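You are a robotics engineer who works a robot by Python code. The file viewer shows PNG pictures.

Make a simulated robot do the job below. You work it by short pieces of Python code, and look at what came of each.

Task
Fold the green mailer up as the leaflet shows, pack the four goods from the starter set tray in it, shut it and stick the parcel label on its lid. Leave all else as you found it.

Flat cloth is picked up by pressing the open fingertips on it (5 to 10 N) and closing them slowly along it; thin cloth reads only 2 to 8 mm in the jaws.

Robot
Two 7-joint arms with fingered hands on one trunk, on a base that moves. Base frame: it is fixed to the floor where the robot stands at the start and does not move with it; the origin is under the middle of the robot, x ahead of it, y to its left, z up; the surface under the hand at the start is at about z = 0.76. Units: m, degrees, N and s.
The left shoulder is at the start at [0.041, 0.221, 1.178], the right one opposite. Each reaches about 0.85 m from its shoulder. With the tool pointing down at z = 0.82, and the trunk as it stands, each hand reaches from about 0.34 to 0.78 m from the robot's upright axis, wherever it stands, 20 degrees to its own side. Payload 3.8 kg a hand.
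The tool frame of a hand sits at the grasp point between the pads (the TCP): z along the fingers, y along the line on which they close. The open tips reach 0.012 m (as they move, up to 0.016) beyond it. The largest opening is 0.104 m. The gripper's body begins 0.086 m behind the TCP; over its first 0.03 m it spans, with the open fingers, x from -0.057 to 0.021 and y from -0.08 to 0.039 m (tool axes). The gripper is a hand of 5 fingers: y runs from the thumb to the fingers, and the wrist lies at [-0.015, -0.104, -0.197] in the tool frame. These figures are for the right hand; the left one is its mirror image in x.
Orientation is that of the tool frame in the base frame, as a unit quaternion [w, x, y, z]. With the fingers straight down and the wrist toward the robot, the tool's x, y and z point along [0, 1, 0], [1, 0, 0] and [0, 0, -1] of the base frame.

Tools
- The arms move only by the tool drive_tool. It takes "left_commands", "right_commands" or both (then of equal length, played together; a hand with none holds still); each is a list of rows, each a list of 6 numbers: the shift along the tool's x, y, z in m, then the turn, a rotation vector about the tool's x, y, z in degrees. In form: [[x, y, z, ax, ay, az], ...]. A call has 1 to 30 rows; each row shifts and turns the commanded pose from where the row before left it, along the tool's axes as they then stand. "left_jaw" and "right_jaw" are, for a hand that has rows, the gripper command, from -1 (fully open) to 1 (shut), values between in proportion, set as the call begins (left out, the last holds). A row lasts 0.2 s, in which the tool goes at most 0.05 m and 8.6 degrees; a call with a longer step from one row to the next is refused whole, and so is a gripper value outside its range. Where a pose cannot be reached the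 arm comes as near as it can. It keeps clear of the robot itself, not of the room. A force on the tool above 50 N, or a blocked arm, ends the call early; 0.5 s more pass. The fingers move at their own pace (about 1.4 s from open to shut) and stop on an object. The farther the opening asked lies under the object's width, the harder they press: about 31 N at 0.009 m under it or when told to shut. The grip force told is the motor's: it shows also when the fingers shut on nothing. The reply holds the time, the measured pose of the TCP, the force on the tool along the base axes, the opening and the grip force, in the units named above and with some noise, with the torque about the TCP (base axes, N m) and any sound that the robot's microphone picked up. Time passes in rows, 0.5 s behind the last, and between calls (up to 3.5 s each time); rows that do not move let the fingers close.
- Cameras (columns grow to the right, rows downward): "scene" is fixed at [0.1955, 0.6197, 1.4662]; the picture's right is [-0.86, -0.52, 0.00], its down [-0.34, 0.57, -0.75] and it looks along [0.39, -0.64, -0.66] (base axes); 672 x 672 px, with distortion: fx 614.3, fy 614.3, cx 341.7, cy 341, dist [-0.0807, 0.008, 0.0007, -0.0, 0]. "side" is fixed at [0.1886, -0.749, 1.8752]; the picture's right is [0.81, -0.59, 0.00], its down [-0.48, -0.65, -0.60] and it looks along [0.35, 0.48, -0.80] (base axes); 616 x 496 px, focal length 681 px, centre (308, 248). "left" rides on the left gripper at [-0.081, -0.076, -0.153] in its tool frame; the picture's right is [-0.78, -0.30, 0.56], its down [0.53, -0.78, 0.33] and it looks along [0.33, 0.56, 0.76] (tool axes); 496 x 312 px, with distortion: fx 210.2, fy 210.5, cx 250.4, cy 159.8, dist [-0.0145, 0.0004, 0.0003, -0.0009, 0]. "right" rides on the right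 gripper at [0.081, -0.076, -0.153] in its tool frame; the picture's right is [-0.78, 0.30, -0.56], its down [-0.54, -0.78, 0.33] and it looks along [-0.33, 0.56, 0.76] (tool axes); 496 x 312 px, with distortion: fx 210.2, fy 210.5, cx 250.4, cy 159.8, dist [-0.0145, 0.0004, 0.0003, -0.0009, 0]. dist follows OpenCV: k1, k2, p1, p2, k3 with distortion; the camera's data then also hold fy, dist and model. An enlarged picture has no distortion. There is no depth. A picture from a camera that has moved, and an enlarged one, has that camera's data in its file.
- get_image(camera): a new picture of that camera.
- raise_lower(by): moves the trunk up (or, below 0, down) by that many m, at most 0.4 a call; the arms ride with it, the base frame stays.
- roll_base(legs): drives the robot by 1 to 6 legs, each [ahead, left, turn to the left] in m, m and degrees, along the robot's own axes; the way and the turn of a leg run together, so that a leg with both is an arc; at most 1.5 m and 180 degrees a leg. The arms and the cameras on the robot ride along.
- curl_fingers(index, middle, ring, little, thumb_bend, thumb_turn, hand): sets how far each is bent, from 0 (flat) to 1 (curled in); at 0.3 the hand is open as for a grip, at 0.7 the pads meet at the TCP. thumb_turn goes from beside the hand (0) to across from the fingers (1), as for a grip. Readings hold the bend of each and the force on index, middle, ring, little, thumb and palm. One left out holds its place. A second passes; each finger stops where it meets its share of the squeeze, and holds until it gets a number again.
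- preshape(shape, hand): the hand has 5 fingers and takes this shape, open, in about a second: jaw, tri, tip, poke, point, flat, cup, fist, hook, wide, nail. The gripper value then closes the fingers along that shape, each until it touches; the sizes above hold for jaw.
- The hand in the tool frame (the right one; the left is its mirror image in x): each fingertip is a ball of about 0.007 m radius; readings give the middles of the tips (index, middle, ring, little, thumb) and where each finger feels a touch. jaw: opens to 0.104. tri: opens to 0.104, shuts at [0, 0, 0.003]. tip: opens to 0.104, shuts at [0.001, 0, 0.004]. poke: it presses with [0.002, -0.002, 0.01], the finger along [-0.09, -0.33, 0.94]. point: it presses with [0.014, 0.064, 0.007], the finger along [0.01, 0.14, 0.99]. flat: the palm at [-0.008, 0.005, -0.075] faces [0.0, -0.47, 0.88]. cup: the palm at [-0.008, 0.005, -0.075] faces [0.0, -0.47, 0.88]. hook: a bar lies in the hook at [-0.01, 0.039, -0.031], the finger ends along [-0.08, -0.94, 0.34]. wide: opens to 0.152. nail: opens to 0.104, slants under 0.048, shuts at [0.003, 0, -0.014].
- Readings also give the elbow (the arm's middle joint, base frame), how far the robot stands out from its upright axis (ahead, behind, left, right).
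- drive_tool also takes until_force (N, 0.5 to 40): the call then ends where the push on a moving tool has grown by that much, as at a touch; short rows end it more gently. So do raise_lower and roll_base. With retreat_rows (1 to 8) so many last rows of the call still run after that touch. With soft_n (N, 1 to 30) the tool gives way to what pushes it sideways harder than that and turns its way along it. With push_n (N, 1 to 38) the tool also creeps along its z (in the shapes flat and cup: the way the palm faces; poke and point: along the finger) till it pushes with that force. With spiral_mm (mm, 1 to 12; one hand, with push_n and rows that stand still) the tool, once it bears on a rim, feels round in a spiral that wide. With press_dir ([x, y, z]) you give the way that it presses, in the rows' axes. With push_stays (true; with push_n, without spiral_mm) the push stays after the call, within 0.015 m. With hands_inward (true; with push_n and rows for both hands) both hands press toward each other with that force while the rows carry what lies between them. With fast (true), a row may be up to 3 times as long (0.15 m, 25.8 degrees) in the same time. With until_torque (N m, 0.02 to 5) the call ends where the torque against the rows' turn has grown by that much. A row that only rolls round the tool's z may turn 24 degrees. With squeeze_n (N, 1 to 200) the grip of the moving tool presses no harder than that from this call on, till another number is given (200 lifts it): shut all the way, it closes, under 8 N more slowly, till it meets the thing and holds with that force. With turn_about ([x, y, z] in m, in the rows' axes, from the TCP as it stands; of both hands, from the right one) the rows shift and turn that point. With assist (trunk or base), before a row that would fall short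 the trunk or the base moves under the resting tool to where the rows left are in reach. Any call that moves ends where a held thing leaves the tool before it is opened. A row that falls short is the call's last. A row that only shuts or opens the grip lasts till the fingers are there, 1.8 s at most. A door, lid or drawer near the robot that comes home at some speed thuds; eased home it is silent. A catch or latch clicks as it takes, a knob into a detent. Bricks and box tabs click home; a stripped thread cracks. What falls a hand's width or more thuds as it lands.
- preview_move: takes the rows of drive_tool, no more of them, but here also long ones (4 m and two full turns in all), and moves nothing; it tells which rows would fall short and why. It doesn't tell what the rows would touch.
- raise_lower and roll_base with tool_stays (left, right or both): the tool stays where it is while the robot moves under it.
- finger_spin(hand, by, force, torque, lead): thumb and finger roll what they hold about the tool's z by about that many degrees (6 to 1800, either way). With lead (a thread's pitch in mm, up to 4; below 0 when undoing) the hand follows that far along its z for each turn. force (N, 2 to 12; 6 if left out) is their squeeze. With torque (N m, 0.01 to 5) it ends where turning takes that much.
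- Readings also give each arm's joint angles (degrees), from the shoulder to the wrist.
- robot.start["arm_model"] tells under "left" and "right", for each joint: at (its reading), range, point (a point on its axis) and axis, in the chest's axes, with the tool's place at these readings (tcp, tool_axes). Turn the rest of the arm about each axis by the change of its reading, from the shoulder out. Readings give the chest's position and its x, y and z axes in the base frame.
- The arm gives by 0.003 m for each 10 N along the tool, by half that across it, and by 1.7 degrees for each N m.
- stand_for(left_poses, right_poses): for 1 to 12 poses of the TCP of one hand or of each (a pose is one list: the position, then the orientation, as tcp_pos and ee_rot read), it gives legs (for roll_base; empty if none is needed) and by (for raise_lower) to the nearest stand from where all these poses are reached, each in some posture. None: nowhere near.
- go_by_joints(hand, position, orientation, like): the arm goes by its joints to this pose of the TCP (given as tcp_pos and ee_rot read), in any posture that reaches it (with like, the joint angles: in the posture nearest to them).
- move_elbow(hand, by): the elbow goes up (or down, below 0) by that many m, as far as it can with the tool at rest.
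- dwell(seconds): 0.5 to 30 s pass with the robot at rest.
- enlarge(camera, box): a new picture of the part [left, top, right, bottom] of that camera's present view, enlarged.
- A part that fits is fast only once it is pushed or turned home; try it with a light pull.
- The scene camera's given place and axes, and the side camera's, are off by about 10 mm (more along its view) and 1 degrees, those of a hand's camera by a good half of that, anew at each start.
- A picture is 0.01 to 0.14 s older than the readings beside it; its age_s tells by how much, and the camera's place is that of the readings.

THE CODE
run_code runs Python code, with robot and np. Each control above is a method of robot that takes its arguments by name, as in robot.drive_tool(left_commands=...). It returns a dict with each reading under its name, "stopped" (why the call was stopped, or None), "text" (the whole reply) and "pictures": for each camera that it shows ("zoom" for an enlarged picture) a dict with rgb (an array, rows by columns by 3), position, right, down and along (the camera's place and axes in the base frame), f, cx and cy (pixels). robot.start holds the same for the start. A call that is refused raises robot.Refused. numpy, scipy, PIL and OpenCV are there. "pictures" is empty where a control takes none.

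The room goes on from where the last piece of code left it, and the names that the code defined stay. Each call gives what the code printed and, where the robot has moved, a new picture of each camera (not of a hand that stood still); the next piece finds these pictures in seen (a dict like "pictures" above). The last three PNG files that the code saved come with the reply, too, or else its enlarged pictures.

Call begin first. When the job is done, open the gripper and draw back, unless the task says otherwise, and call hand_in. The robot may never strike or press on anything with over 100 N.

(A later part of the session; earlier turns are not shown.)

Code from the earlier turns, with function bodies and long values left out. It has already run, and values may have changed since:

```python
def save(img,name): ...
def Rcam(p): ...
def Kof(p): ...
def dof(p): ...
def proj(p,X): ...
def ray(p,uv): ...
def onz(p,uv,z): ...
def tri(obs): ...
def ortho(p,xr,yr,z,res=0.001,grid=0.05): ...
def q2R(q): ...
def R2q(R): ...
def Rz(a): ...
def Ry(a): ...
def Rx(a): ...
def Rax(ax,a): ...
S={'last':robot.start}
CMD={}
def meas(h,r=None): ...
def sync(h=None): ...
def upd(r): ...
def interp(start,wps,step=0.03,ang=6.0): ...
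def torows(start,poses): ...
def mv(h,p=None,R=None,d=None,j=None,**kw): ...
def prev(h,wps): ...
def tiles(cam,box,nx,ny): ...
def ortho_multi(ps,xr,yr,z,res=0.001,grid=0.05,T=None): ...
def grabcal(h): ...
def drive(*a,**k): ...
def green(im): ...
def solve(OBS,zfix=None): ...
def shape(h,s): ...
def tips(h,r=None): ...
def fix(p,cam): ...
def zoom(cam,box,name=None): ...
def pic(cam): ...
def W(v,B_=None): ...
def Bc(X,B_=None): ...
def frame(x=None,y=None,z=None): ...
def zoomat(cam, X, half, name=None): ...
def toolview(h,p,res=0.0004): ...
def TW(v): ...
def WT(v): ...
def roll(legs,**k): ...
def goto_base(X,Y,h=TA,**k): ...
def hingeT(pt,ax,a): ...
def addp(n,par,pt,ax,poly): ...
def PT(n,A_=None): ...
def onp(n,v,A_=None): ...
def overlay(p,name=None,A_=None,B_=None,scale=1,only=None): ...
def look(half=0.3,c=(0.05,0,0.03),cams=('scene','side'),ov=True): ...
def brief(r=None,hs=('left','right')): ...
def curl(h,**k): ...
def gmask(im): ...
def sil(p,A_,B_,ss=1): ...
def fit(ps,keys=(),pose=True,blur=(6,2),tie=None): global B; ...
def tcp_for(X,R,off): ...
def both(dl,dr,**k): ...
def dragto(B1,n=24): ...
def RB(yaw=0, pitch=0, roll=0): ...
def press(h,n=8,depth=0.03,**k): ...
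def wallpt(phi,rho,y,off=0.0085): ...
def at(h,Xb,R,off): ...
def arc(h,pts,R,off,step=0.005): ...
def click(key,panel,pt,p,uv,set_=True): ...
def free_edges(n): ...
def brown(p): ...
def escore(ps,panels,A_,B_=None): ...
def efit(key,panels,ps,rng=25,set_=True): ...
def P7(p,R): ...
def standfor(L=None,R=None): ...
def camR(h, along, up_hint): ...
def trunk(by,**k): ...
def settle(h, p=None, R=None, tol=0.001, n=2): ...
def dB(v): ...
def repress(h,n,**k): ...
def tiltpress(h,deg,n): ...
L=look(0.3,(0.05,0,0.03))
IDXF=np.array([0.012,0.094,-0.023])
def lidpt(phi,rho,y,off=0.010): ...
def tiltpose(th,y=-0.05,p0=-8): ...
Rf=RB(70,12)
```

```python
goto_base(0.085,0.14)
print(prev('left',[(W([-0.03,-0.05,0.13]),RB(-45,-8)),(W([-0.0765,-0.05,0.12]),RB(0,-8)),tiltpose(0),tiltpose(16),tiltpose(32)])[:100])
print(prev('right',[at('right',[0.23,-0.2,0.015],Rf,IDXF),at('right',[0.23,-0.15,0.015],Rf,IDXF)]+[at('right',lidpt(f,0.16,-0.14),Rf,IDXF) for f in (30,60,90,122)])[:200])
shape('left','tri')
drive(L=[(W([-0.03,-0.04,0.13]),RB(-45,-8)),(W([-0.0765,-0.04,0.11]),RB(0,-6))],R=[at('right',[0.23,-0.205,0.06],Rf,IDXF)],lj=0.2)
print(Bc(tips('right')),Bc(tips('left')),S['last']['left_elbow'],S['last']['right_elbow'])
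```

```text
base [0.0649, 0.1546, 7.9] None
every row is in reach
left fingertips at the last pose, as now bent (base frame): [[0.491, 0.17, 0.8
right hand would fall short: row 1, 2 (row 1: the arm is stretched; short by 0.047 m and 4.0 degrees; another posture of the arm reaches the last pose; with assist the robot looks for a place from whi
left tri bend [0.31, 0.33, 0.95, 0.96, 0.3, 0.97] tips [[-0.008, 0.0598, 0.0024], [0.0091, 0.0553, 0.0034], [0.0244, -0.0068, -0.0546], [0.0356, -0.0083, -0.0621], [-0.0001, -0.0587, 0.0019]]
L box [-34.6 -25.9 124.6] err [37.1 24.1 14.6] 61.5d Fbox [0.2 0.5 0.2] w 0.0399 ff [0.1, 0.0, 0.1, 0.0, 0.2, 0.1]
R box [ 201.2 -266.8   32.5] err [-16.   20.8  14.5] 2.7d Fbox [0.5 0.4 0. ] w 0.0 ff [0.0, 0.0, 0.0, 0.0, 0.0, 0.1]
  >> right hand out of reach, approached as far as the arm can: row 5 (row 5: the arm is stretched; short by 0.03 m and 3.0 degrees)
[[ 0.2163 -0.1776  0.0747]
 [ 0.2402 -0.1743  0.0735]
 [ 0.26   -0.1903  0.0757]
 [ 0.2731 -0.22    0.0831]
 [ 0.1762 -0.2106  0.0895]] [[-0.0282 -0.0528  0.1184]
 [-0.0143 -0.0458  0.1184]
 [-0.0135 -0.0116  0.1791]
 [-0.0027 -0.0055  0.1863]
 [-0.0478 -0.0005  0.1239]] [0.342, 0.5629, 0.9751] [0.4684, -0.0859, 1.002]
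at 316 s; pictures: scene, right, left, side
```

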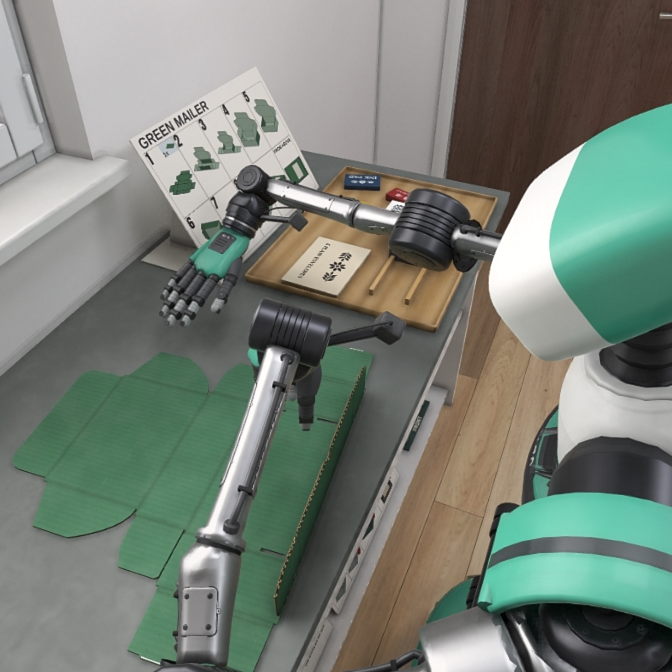

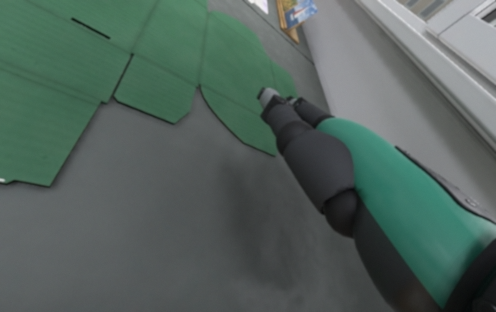

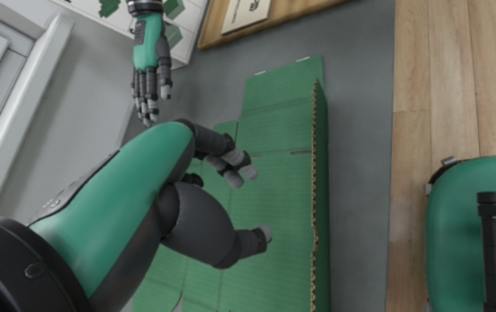

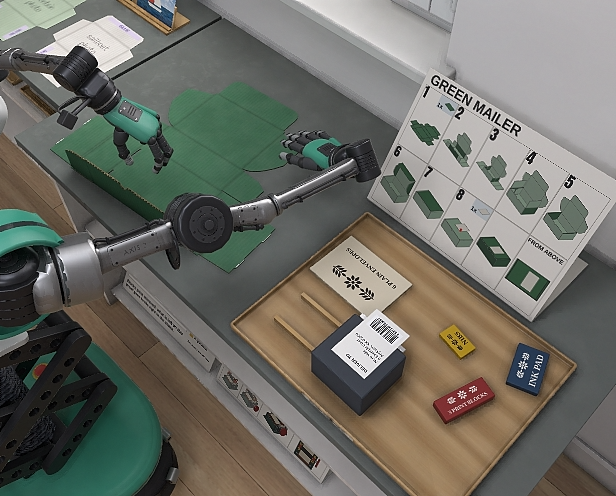

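```python
sync()
class Short(Exception): pass
def drive(L=None,R=None,step=0.03,ang=6.0,lj=None,rj=None,quiet=False,raw=False,check=True,**kw):
    P={}
    for h,w in (('left',L),('right',R)):
        if w is not None:
            if isinstance(w,tuple): w=[w]
            P[h]=[(np.asarray(a,float),b) for a,b in w] if raw else interp(CMD[h],w,step,ang)
    n=max(len(v) for v in P.values())
    for h in P: P[h]=P[h]+[P[h][-1]]*(n-len(P[h]))
    for i in range(0,n,30):
        a={h+'_commands':torows(CMD[h],P[h][i:i+30]) for h in P}
        if check and max(np.linalg.norm(P[h][i:i+30][-1][0]-CMD[h][0])+np.linalg.norm(P[h][i:i+30][-1][1]-CMD[h][1])*0.1 for h in P)>0.012:
            t=robot.preview_move(**a)['text']
            if 'fall short' in t: raise Short(t.split('fingertips')[0][:500])
        a.update(kw)
        if lj is not None: a['left_jaw']=lj
        if rj is not None: a['right_jaw']=rj
        r=upd(robot.drive_tool(**a))
        for h in P: CMD[h]=P[h][i:i+30][-1]
        if 'out of reach' in r['text']:
            for h in P: sync(h)
            brief(r,tuple(P)); raise Short('fell short while moving')
        if r['stopped'] or any(k in kw for k in ('push_n','soft_n','retreat_rows')):
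            for h in P: sync(h)
            if r['stopped']: break
    if not quiet: brief(r,tuple(P))
    return r
for yaw,pit in ((55,12),(50,12),(45,15),(40,15)):
    Rf=RB(yaw,pit)
    print(yaw,prev('right',[at('right',[0.21,-0.2,0.015],Rf,IDXF),at('right',[0.225,-0.15,0.015],Rf,IDXF)]+[at('right',lidpt(f,0.15,-0.14),Rf,IDXF) for f in (30,60,90,122)])[:120])
drive(L=[(W([-0.0765,-0.04,0.11]),RB(0,-6))])
```

```text
55 every row is in reach
right fingertips at the last pose, as now bent (base frame): [[0.568, 0.1, 0.9], [0.593, 0.102, 0.
50 every row is in reach
right fingertips at the last pose, as now bent (base frame): [[0.569, 0.1, 0.9], [0.593, 0.1, 0.89
45 every row is in reach
right fingertips at the last pose, as now bent (base frame): [[0.569, 0.1, 0.9], [0.593, 0.098, 0.
40 every row is in reach
right fingertips at the last pose, as now bent (base frame): [[0.569, 0.1, 0.9], [0.593, 0.096, 0.
L box [-76.  -40.8 110.1] err [ 0.7 -0.7  0.1] 0.4d Fbox [-0.1  0.  -0.2] w 0.0407 ff [0.1, 0.0, 0.0, 0.0, 0.1, 0.0]
at 319 s; pictures: scene, left, side
```

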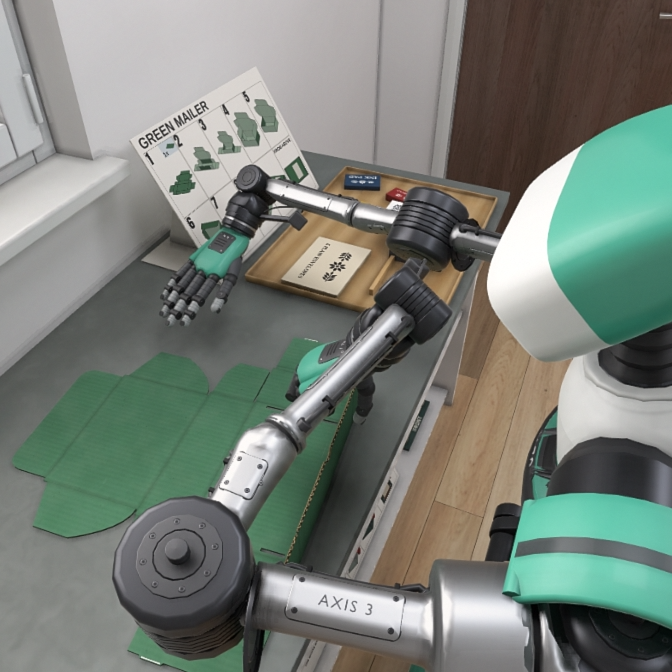

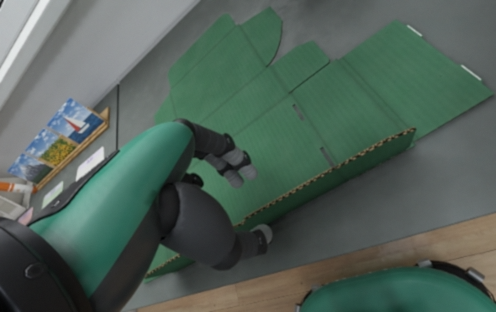

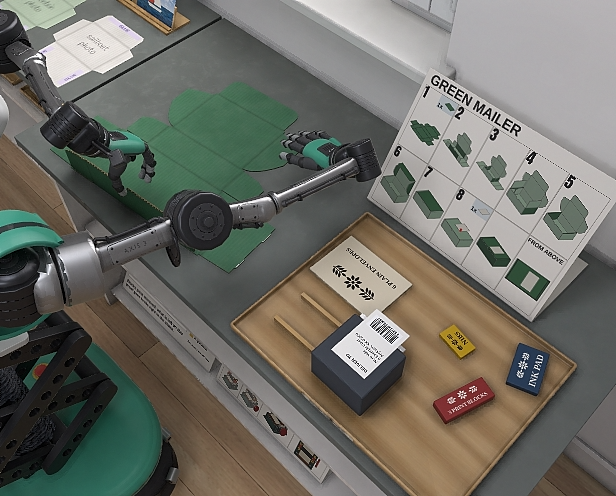

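```python
Rf=RB(55,10)
drive(R=[at('right',[0.21,-0.205,0.05],Rf,IDXF),at('right',[0.21,-0.205,0.017],Rf,IDXF)])
print(Bc(tips('right')))
shape('left','jaw')
mv('left',j=0.3,quiet=True)
drive(L=[(W([-0.0775,-0.04,0.057]),RB(0,-6))],step=0.015)
r=mv('left',j=1,squeeze_n=14); upd(robot.dwell(seconds=0.5)); brief(hs=('left',)); print(Bc(tips('left')))
```

```text
R box [ 169.8 -283.5  -18.3] err [0.6 1.1 3.7] 0.3d Fbox [ 0.2 -0.7  0.6] w 0.0 ff [0.0, 0.0, 0.1, 0.0, 0.0, 0.0]
[[ 0.2123 -0.2023  0.0213]
 [ 0.2361 -0.2064  0.0195]
 [ 0.2502 -0.2276  0.0218]
 [ 0.2539 -0.2597  0.0296]
 [ 0.1645 -0.2213  0.0377]]
left jaw bend [0.3, 0.3, 0.35, 0.4, 0.34, 0.98] tips [[-0.0064, 0.0594, 0.0033], [0.0113, 0.0587, 0.004], [0.0277, 0.052, 0.0009], [0.0441, 0.0484, -0.0139], [-0.0005, -0.0584, 0.0015]]
L box [-77.3 -42.8  57.2] err [ 0.9 -2.6  0.2] 0.4d Fbox [-0.7  0.4 -0.1] w 0.0365 ff [0.0, 0.1, 0.0, 0.0, 0.1, 0.0]
L box [-77.3 -42.7  57.6] err [ 0.8 -2.5  0.6] 0.4d Fbox [ 0.1  0.6 -0.1] w 0.0001 ff [10.1, 1.7, 3.2, 0.1, 14.7, 0.1]
L box [-77.4 -42.7  57.6] err [ 0.7 -2.6  0.6] 0.5d Fbox [-0.4  0.3  0.6] w 0.0001 ff [10.0, 1.4, 3.7, 0.0, 14.9, 0.0]
[[-0.0766 -0.0475  0.053 ]
 [-0.0737 -0.0314  0.0543]
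 [-0.0756 -0.0144  0.0564]
 [-0.0741 -0.0005  0.0684]
 [-0.0892 -0.0431  0.0557]]
at 328 s; pictures: scene, right, left, side
```

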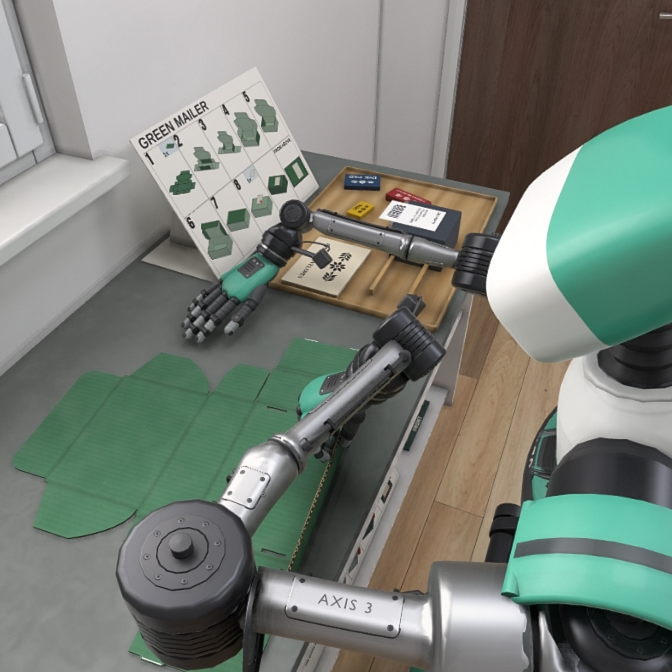

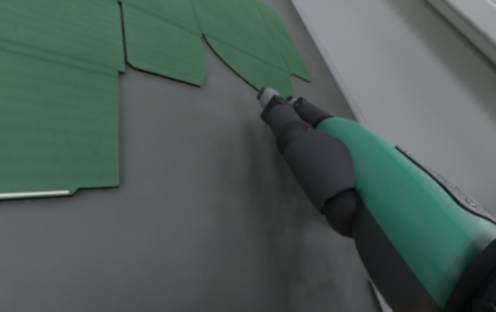

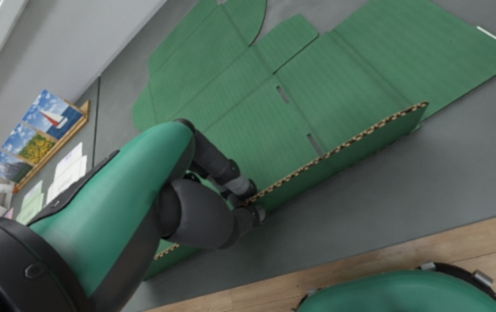

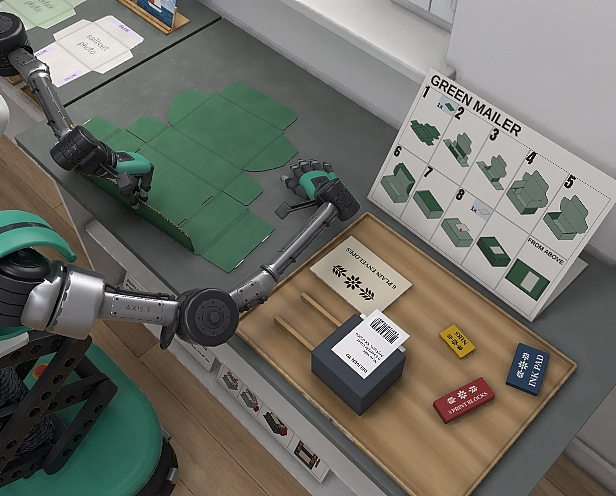

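```python
def tiltpose(th,rad=0.0545,p0=-6,k=0.8):
    t=np.radians(th); return (W([-0.0775-rad*np.sin(t),-0.04,rad*np.cos(t)]),RB(0,p0+th*k))
drive(L=[tiltpose(0)],step=0.002)
for th in (10,20):
    drive(L=[tiltpose(th)],step=0.003,ang=2)
zoomat('scene',W([0.15,-0.05,0.02]),0.25,'a.png'); save(pic('right')['rgb'],'b.png')
```

```text
L box [-76.4 -41.6  57.5] err [ 1.4 -1.3  3. ] 0.4d Fbox [-0.5 -1.7  4.3] w 0.0001 ff [10.1, 1.5, 4.2, 0.1, 15.7, 0.0]
L box [-87.1 -40.9  54.6] err [ 0.1 -0.9  0.9] 0.3d Fbox [ 1.1 -1.1  3.8] w 0.0001 ff [8.9, 1.6, 5.4, 0.0, 13.9, 0.0]
L box [-97.1 -41.   52.7] err [-0.7 -1.2  1.5] 0.5d Fbox [ 0.7 -0.6  5.3] w 0.0001 ff [8.5, 2.3, 6.4, 0.0, 14.7, 0.0]
at 331 s; pictures: scene, left, side, a.png, b.png
```

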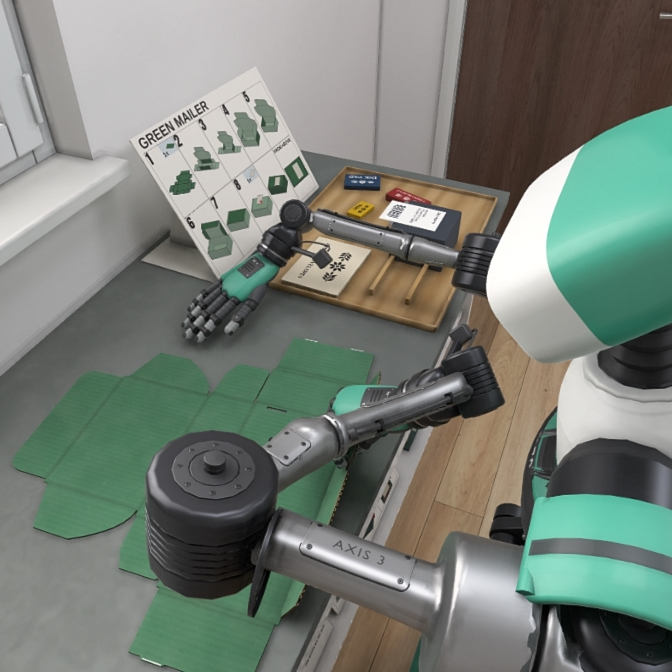

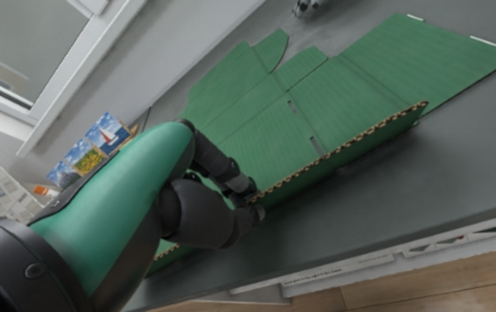

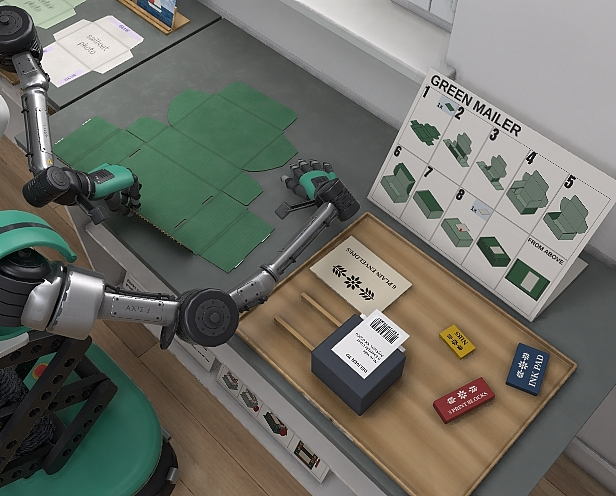

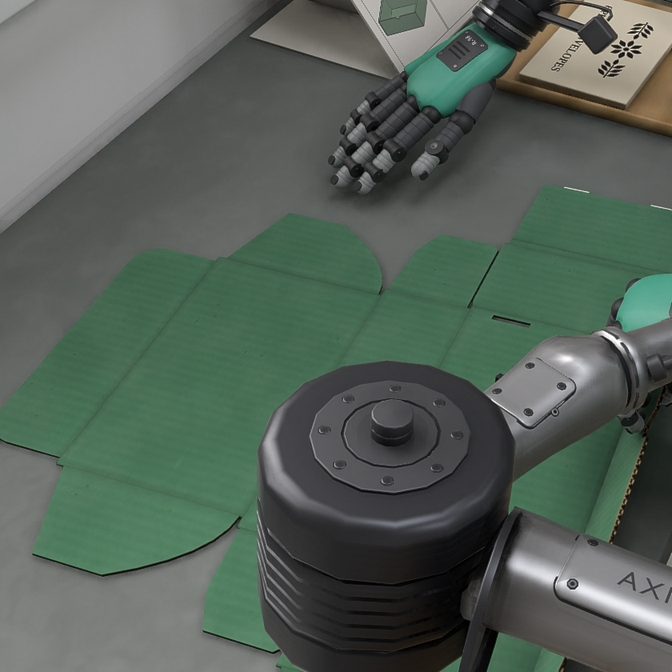

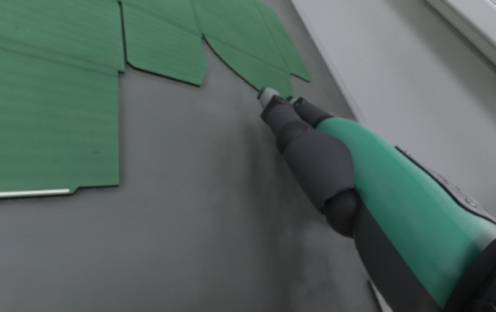

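```python
ims=[]
for th in (27,34):
    drive(L=[tiltpose(th,k=0.7)],step=0.003,ang=2); print(S['last']['left_wrist_torque'])
    ims.append(zoom('right',[60,0,360,190])['rgb'])
save(np.vstack(ims),'b.png')
zoomat('side',W([0.1,-0.05,0.02]),0.25,'a.png');
```

```text
L box [-102.5  -39.9   51.6] err [-0.3 -0.   3. ] 0.6d Fbox [ 0.7 -0.2  6.1] w 0.0001 ff [9.9, 2.6, 6.0, 0.0, 14.8, 0.1]
[0.11, -0.06, -0.1]
L box [-106.6  -42.1   48.3] err [ 1.8 -1.7  3.1] 0.5d Fbox [1.2 0.3 8.2] w 0.0001 ff [10.9, 3.2, 6.8, 0.0, 15.5, 0.1]
[0.15, -0.12, -0.12]
at 333 s; pictures: scene, left, side, b.png, a.png
```

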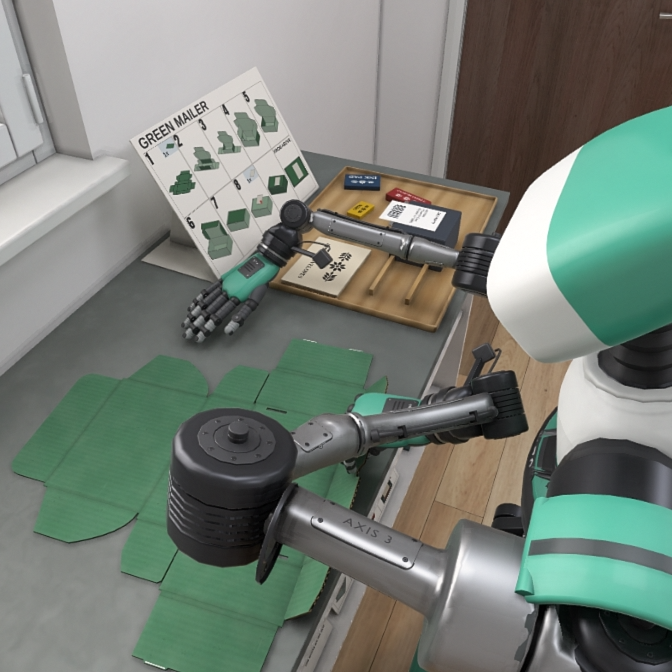

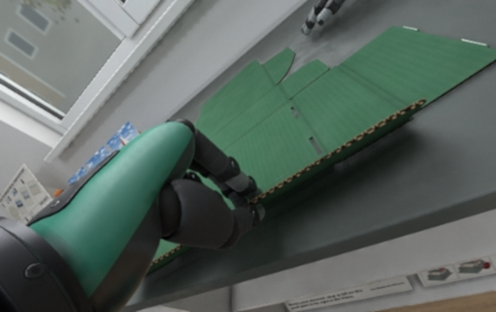

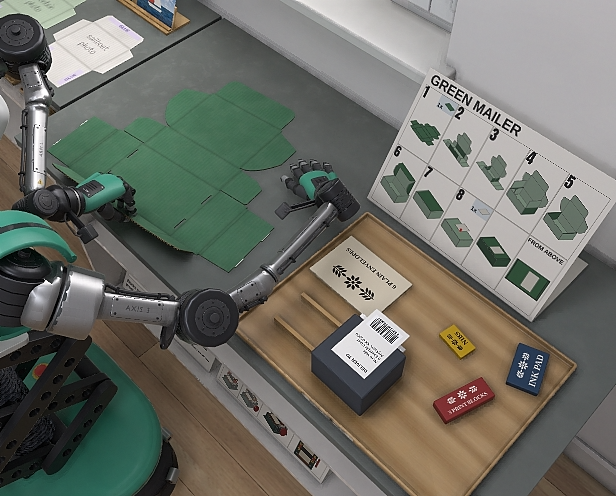

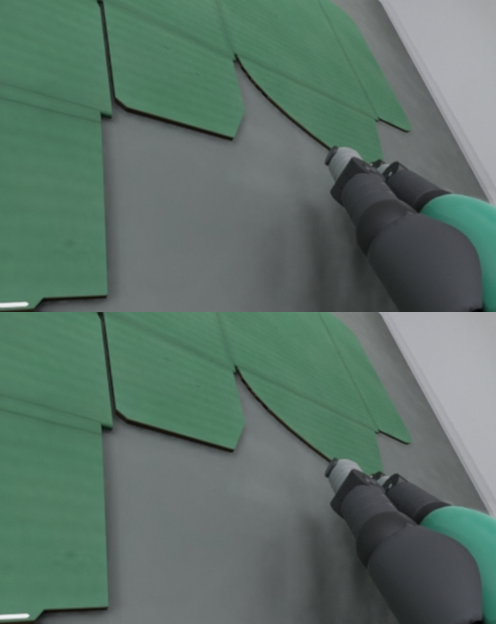

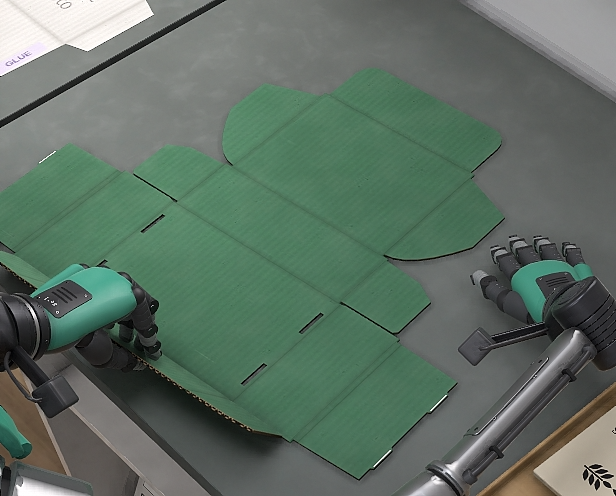

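```python
drive(L=[tiltpose(th,rad=0.056,k=0.7) for th in (25,15,5,-5)],step=0.004,ang=2.5)
drive(L=[(W([-0.07,-0.04,0.12]),RB(0,-14)),(W([-0.055,-0.04,0.20]),RB(0,-22))],step=0.008,ang=2)
pr=zoom('right',[60,0,360,190],'b.png')
L=look(0.28,(0.1,0,0.06),ov=False); save(pr['rgb'],'c.png')
```

```text
L box [-74.1 -40.7  56.8] err [-1.3 -1.   1. ] 0.3d Fbox [ 0.4 -0.5  2. ] w 0.0001 ff [7.1, 1.5, 4.5, 0.0, 13.8, 0.1]
L box [-55.4 -41.3 197.7] err [-0.  -1.4 -2.3] 0.4d Fbox [-0.8 -0.3 -0.2] w 0.0001 ff [8.7, 1.9, 2.4, 0.0, 13.3, 0.0]
at 341 s; pictures: scene, left, side, a.png, b.png, c.png
```

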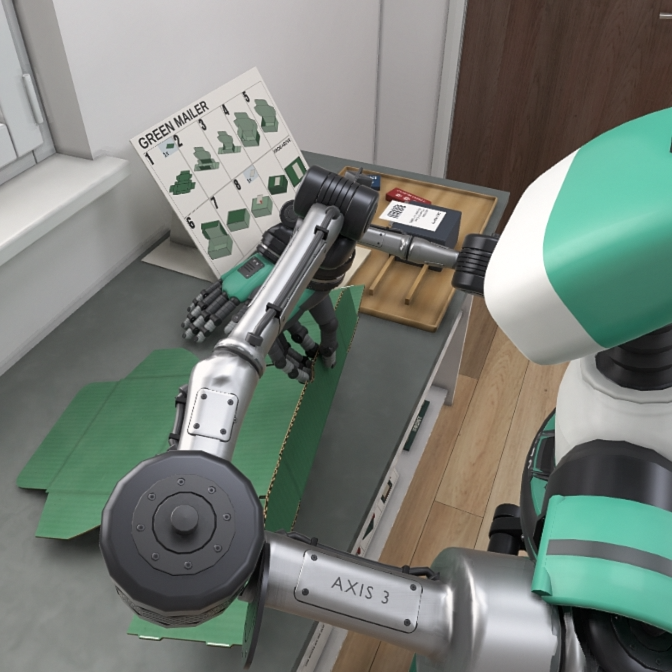

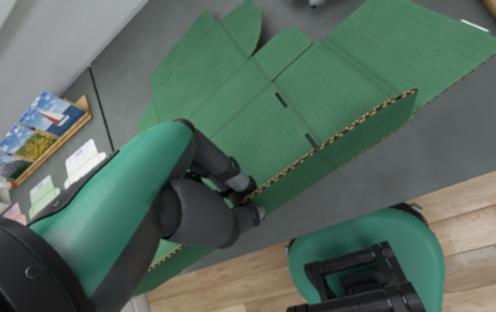

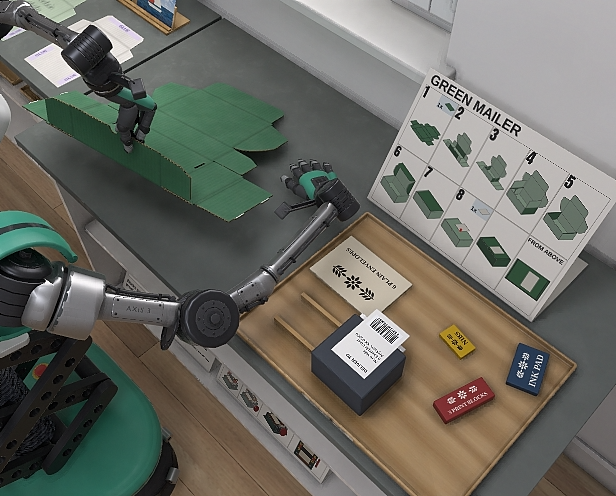

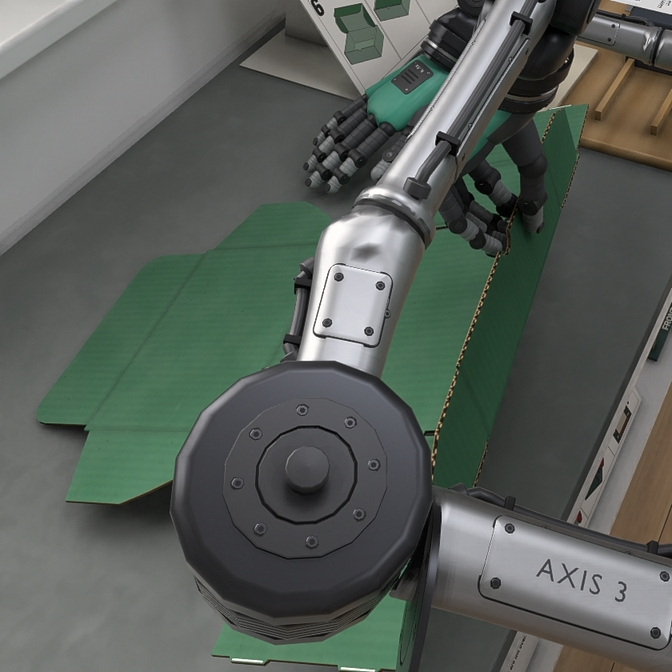

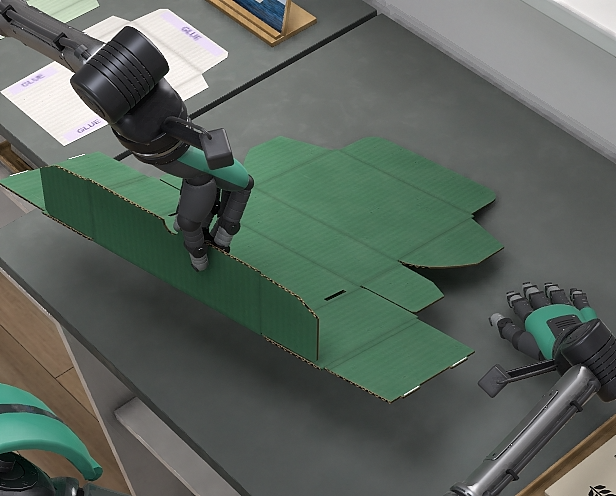

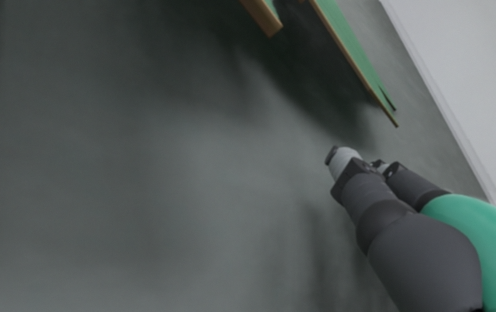

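```python
for obs in ([(L['side'],(504,247)),(L['scene'],(261,204)),(pr,(398,126))],[(L['side'],(475,265)),(L['scene'],(315,203))],[(L['side'],(444,297)),(pr,(281,28))]):
    X,e=tri(obs); print(Bc(X),e)
```

```text
[ 0.2634 -0.1505  0.0298] [0.0012061632410543634, 0.000694143249943898, 0.0008822157630625909]
[ 0.2034 -0.1545  0.0471] [0.002628730105974162, 0.0026287301059741623]
[ 0.1413 -0.1616  0.0521] [0.0025426968205857436, 0.002542696820585475]
at 341 s; pictures: none, as the robot has not moved
```

```python
drive(R=[at('right',[0.20,-0.19,0.011],Rf,IDXF)],step=0.01)
drive(R=[at('right',[0.20,-0.122,0.011],Rf,IDXF)],step=0.008)
print(Bc(tips('right')))
drive(R=[at('right',[0.198,-0.120,0.035],Rf,IDXF)],step=0.004)
zoomat('side',W([0.2,-0.15,0.03]),0.1,'a.png'); zoomat('scene',W([0.2,-0.15,0.03]),0.1,'b.png');
```

```text
R box [ 158.8 -268.6  -23.6] err [-0.4  0.7  4.4] 0.3d Fbox [-0.  -0.5  0. ] w 0.0 ff [0.0, 0.0, 0.0, 0.1, 0.1, 0.0]
R box [ 160.8 -199.5  -24.3] err [1.3 2.3 3.7] 0.3d Fbox [-0.4  0.1  0.1] w 0.0 ff [0.0, 0.0, 0.0, 0.1, 0.1, 0.0]
[[ 0.2033 -0.1184  0.0153]
 [ 0.2271 -0.1225  0.0135]
 [ 0.2412 -0.1436  0.0158]
 [ 0.2449 -0.1758  0.0236]
 [ 0.1555 -0.1373  0.0317]]
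R box [ 157.4 -198.2   -0.6] err [0.1 1.3 3.4] 0.3d Fbox [-0.7  0.1 -0.8] w 0.0 ff [0.0, 0.4, 0.1, 0.1, 0.1, 0.1]
at 346 s; pictures: scene, right, side, a.png, b.png
```

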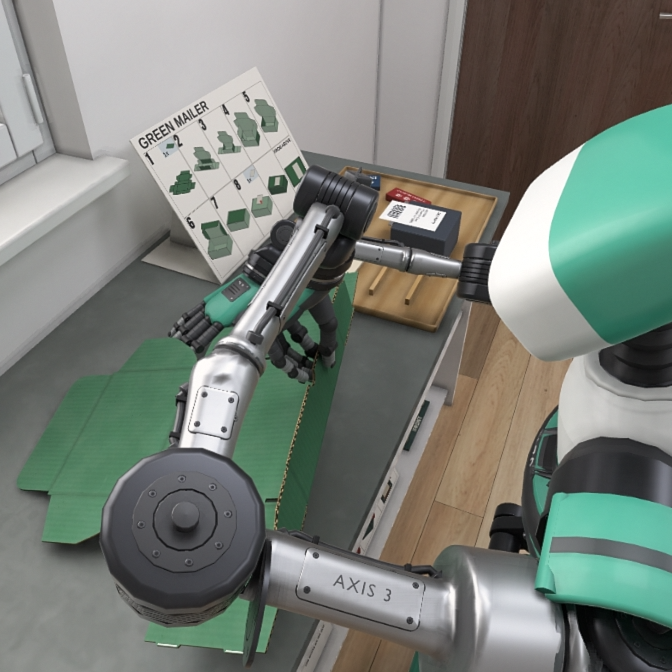

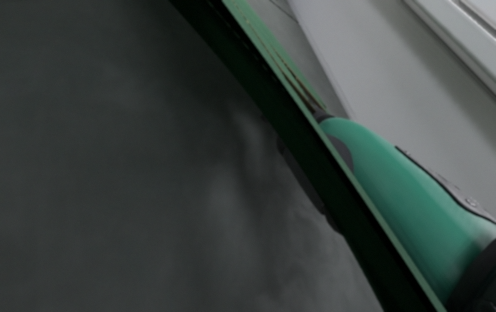

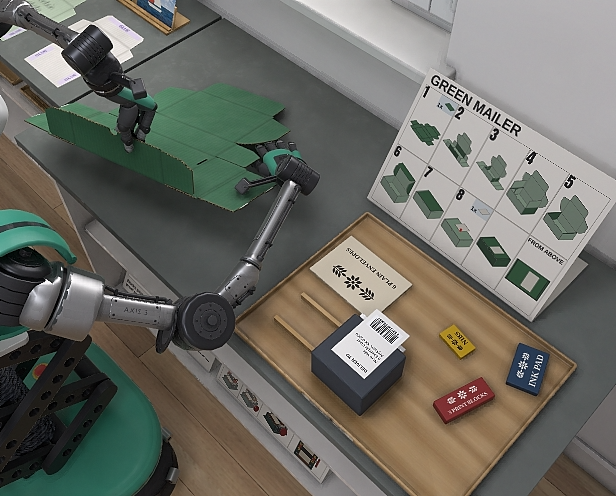

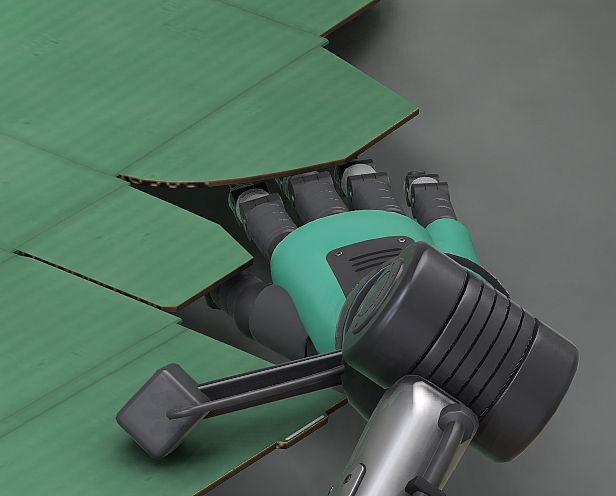

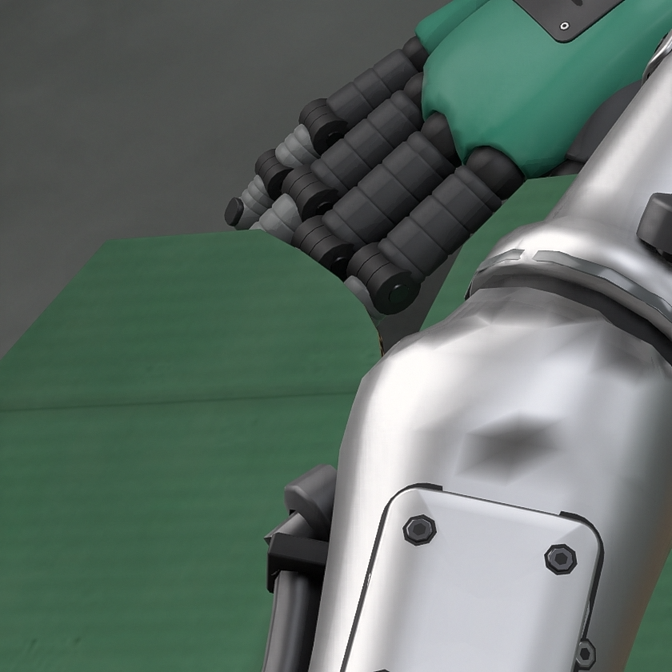

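```python
curl('right',thumb_turn=0.6,thumb_bend=0.9)
print(Bc(tips('right')))
drive(R=[at('right',[0.208,-0.120,0.036],Rf,IDXF)],step=0.004,quiet=True)
drive(L=[(W([-0.075,-0.04,0.13]),RB(0,-12))],step=0.008,ang=2)
zoomat('side',W([0.12,-0.12,0.03]),0.17,'a.png'); zoomat('scene',W([0.2,-0.15,0.03]),0.1,'b.png');
```

```text
right bend [0.0, 0.0, 0.0, 0.01, 0.93, 0.24] tips [[0.0119, 0.0963, -0.0234], [-0.0101, 0.107, -0.0198], [-0.0317, 0.0978, -0.0236], [-0.055, 0.0749, -0.0359], [0.0546, 0.0319, -0.0398]]
[[ 0.1994 -0.1172  0.0385]
 [ 0.2238 -0.1206  0.0367]
 [ 0.236  -0.141   0.0388]
 [ 0.2409 -0.1746  0.0468]
 [ 0.1265 -0.147   0.0438]]
L box [-76.4 -41.6 129.1] err [-1.  -1.9 -0.9] 0.4d Fbox [0.2 0.8 0.2] w 0.0001 ff [11.2, 1.8, 0.5, 0.0, 13.1, 0.1]
at 351 s; pictures: scene, right, left, side, a.png, b.png
```

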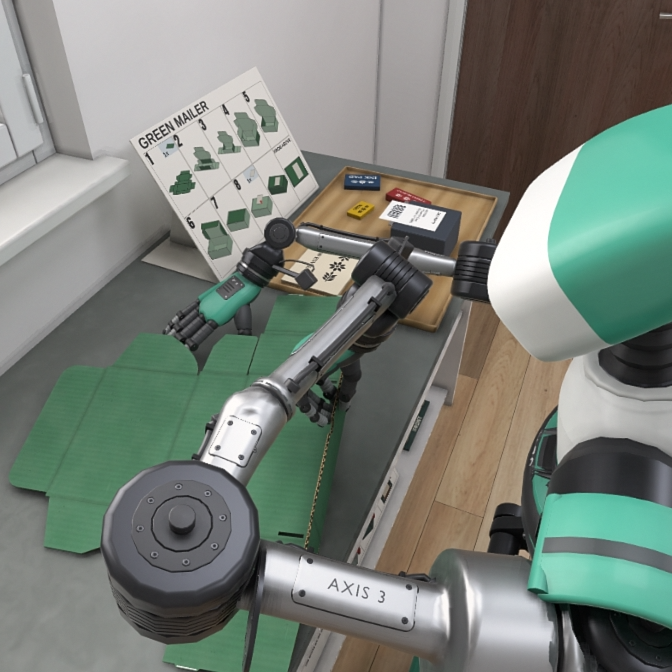

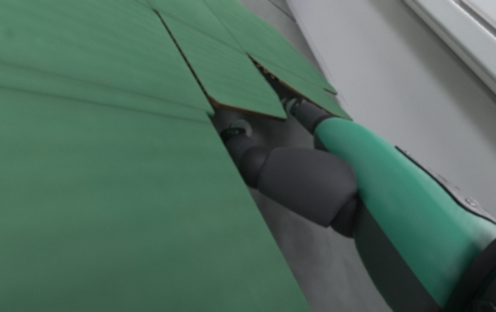

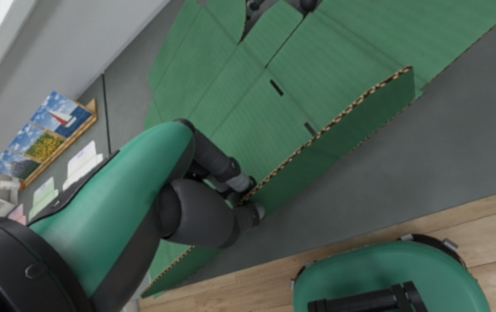

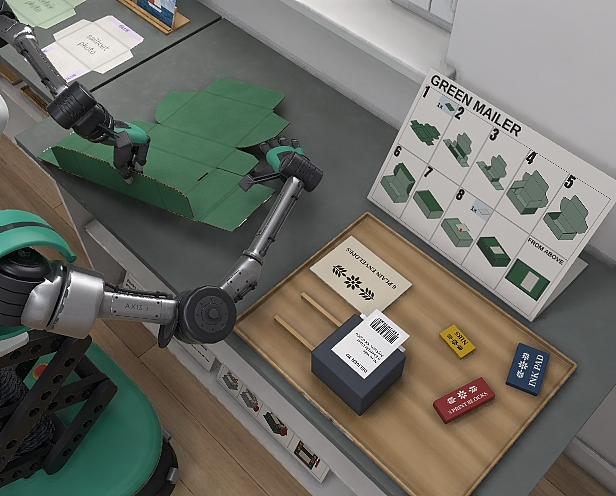

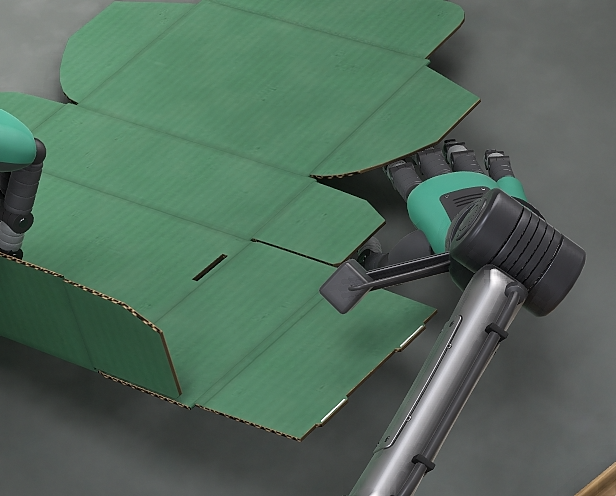

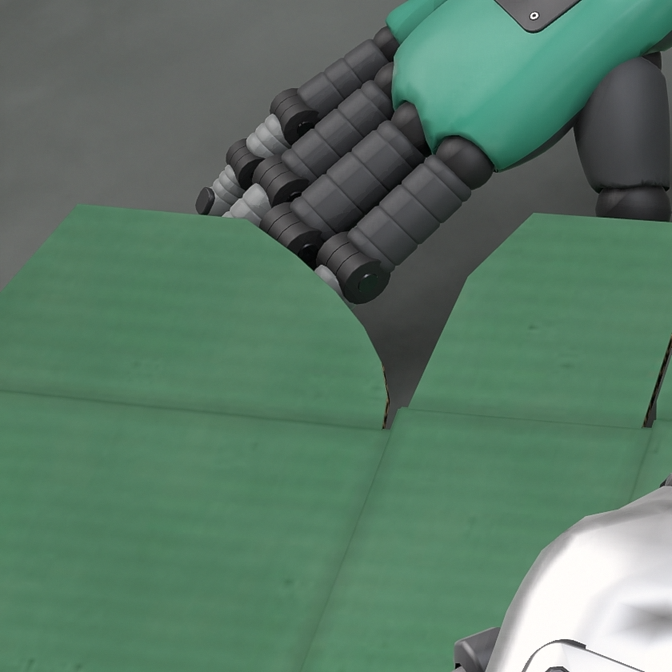

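```python
print(S['last']['right_bend'],S['last']['right_finger forces'],S['last'].get('right_touch'),Bc(tips('right'))[4])
curl('right',thumb_turn=0.75,thumb_bend=1.0); upd(robot.dwell(seconds=1))
print(S['last']['right_bend'],S['last']['right_finger forces'],S['last'].get('right_touch'),Bc(tips('right'))[4],S['last']['right_fingertips'])
zoomat('scene',W([0.15,-0.15,0.03]),0.1,'b.png');
```

```text
[0.0, 0.0, 0.0, 0.01, 0.96, 0.32] [0.1, 0.5, 0.1, 0.1, 0.1, 0.0] [None, [-0.009, 0.0825, -0.0557], None, None, None] [ 0.1429 -0.1544  0.0374]
right bend [0.0, 0.0, 0.0, 0.01, 1.0, 0.03] tips [[0.0119, 0.0963, -0.0234], [-0.0102, 0.1067, -0.0199], [-0.0317, 0.0978, -0.0236], [-0.055, 0.0749, -0.0359], [0.0349, 0.0388, -0.0442]]
[0.0, 0.0, 0.0, 0.01, 0.96, 0.07] [0.0, 0.5, 0.0, 0.0, 0.1, 0.1] [None, [-0.0089, 0.0815, -0.0549], None, None, None] [ 0.154  -0.1518  0.0537] [[0.0119, 0.0963, -0.0234], [-0.0112, 0.1065, -0.0199], [-0.0317, 0.0978, -0.0236], [-0.055, 0.0749, -0.0359], [0.0373, 0.04, -0.0465]]
at 353 s; pictures: scene, right, side, b.png
```

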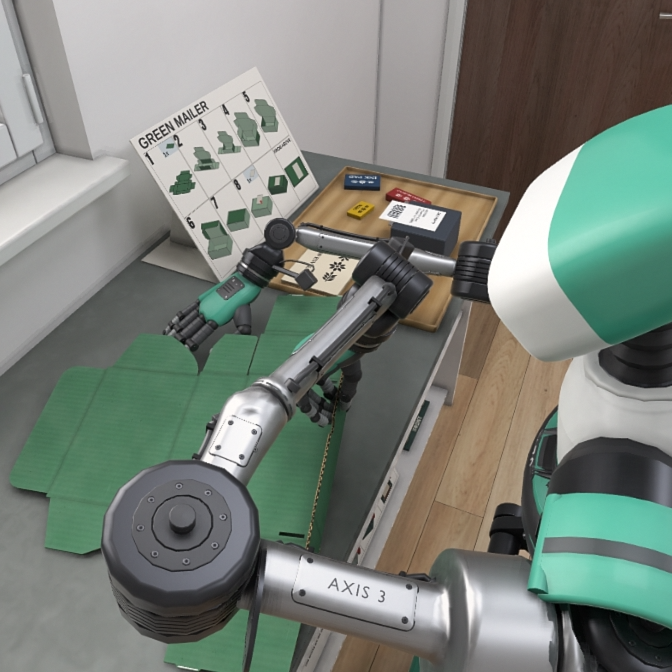

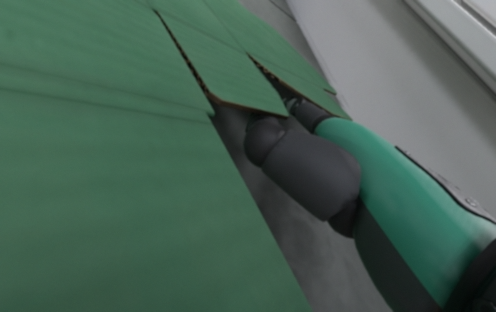

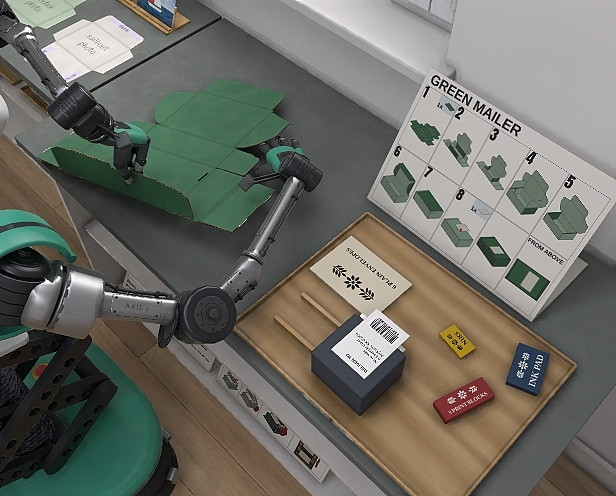

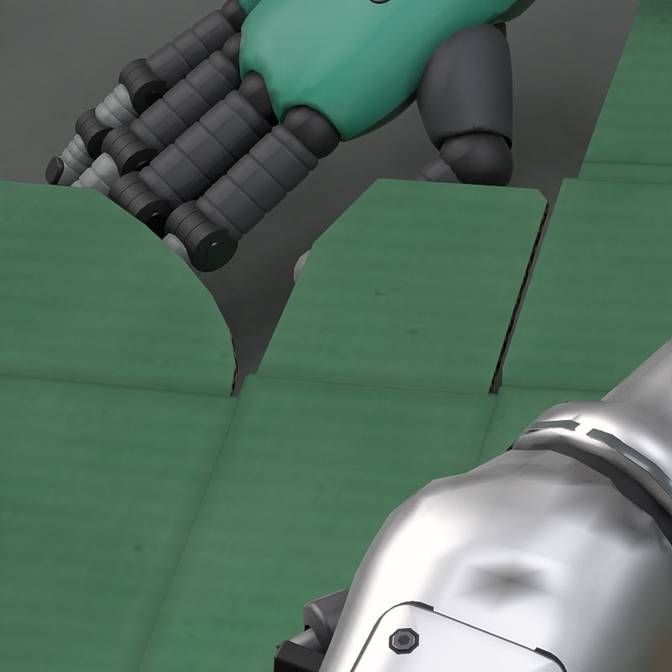

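```python
Rf=RB(60,10)
drive(R=[at('right',[0.218,-0.128,0.042],Rf,IDXF)],step=0.004)
curl('right',thumb_turn=1.0,thumb_bend=0.75); upd(robot.dwell(seconds=0.7))
print(S['last']['right_bend'],S['last']['right_finger forces'],S['last'].get('right_touch'),Bc(tips('right'))[4],S['last']['right_fingertips'])
zoomat('scene',W([0.15,-0.15,0.03]),0.1,'b.png');
```

```text
R box [ 184.5 -208.1    7.7] err [-0.2  2.7  4.7] 0.3d Fbox [-0.1 -0.2 -0.7] w 0.0508 ff [0.0, 0.5, 0.0, 0.0, 0.1, 0.0]
right bend [0.0, 0.0, 0.0, 0.01, 0.79, 0.32] tips [[0.0119, 0.0963, -0.0234], [-0.01, 0.1073, -0.0205], [-0.0317, 0.0978, -0.0236], [-0.055, 0.0749, -0.0359], [0.0639, 0.0046, -0.021]]
[0.0, 0.0, 0.0, 0.01, 0.85, 0.28] [0.1, 0.6, 0.0, 0.1, 0.0, 0.0] [None, [-0.0079, 0.087, -0.0501], None, None, None] [ 0.132  -0.1766  0.027 ] [[0.0119, 0.0963, -0.0234], [-0.01, 0.1073, -0.0205], [-0.0317, 0.0978, -0.0236], [-0.055, 0.0749, -0.0359], [0.0613, 0.0047, -0.0188]]
at 357 s; pictures: scene, right, side, b.png
```

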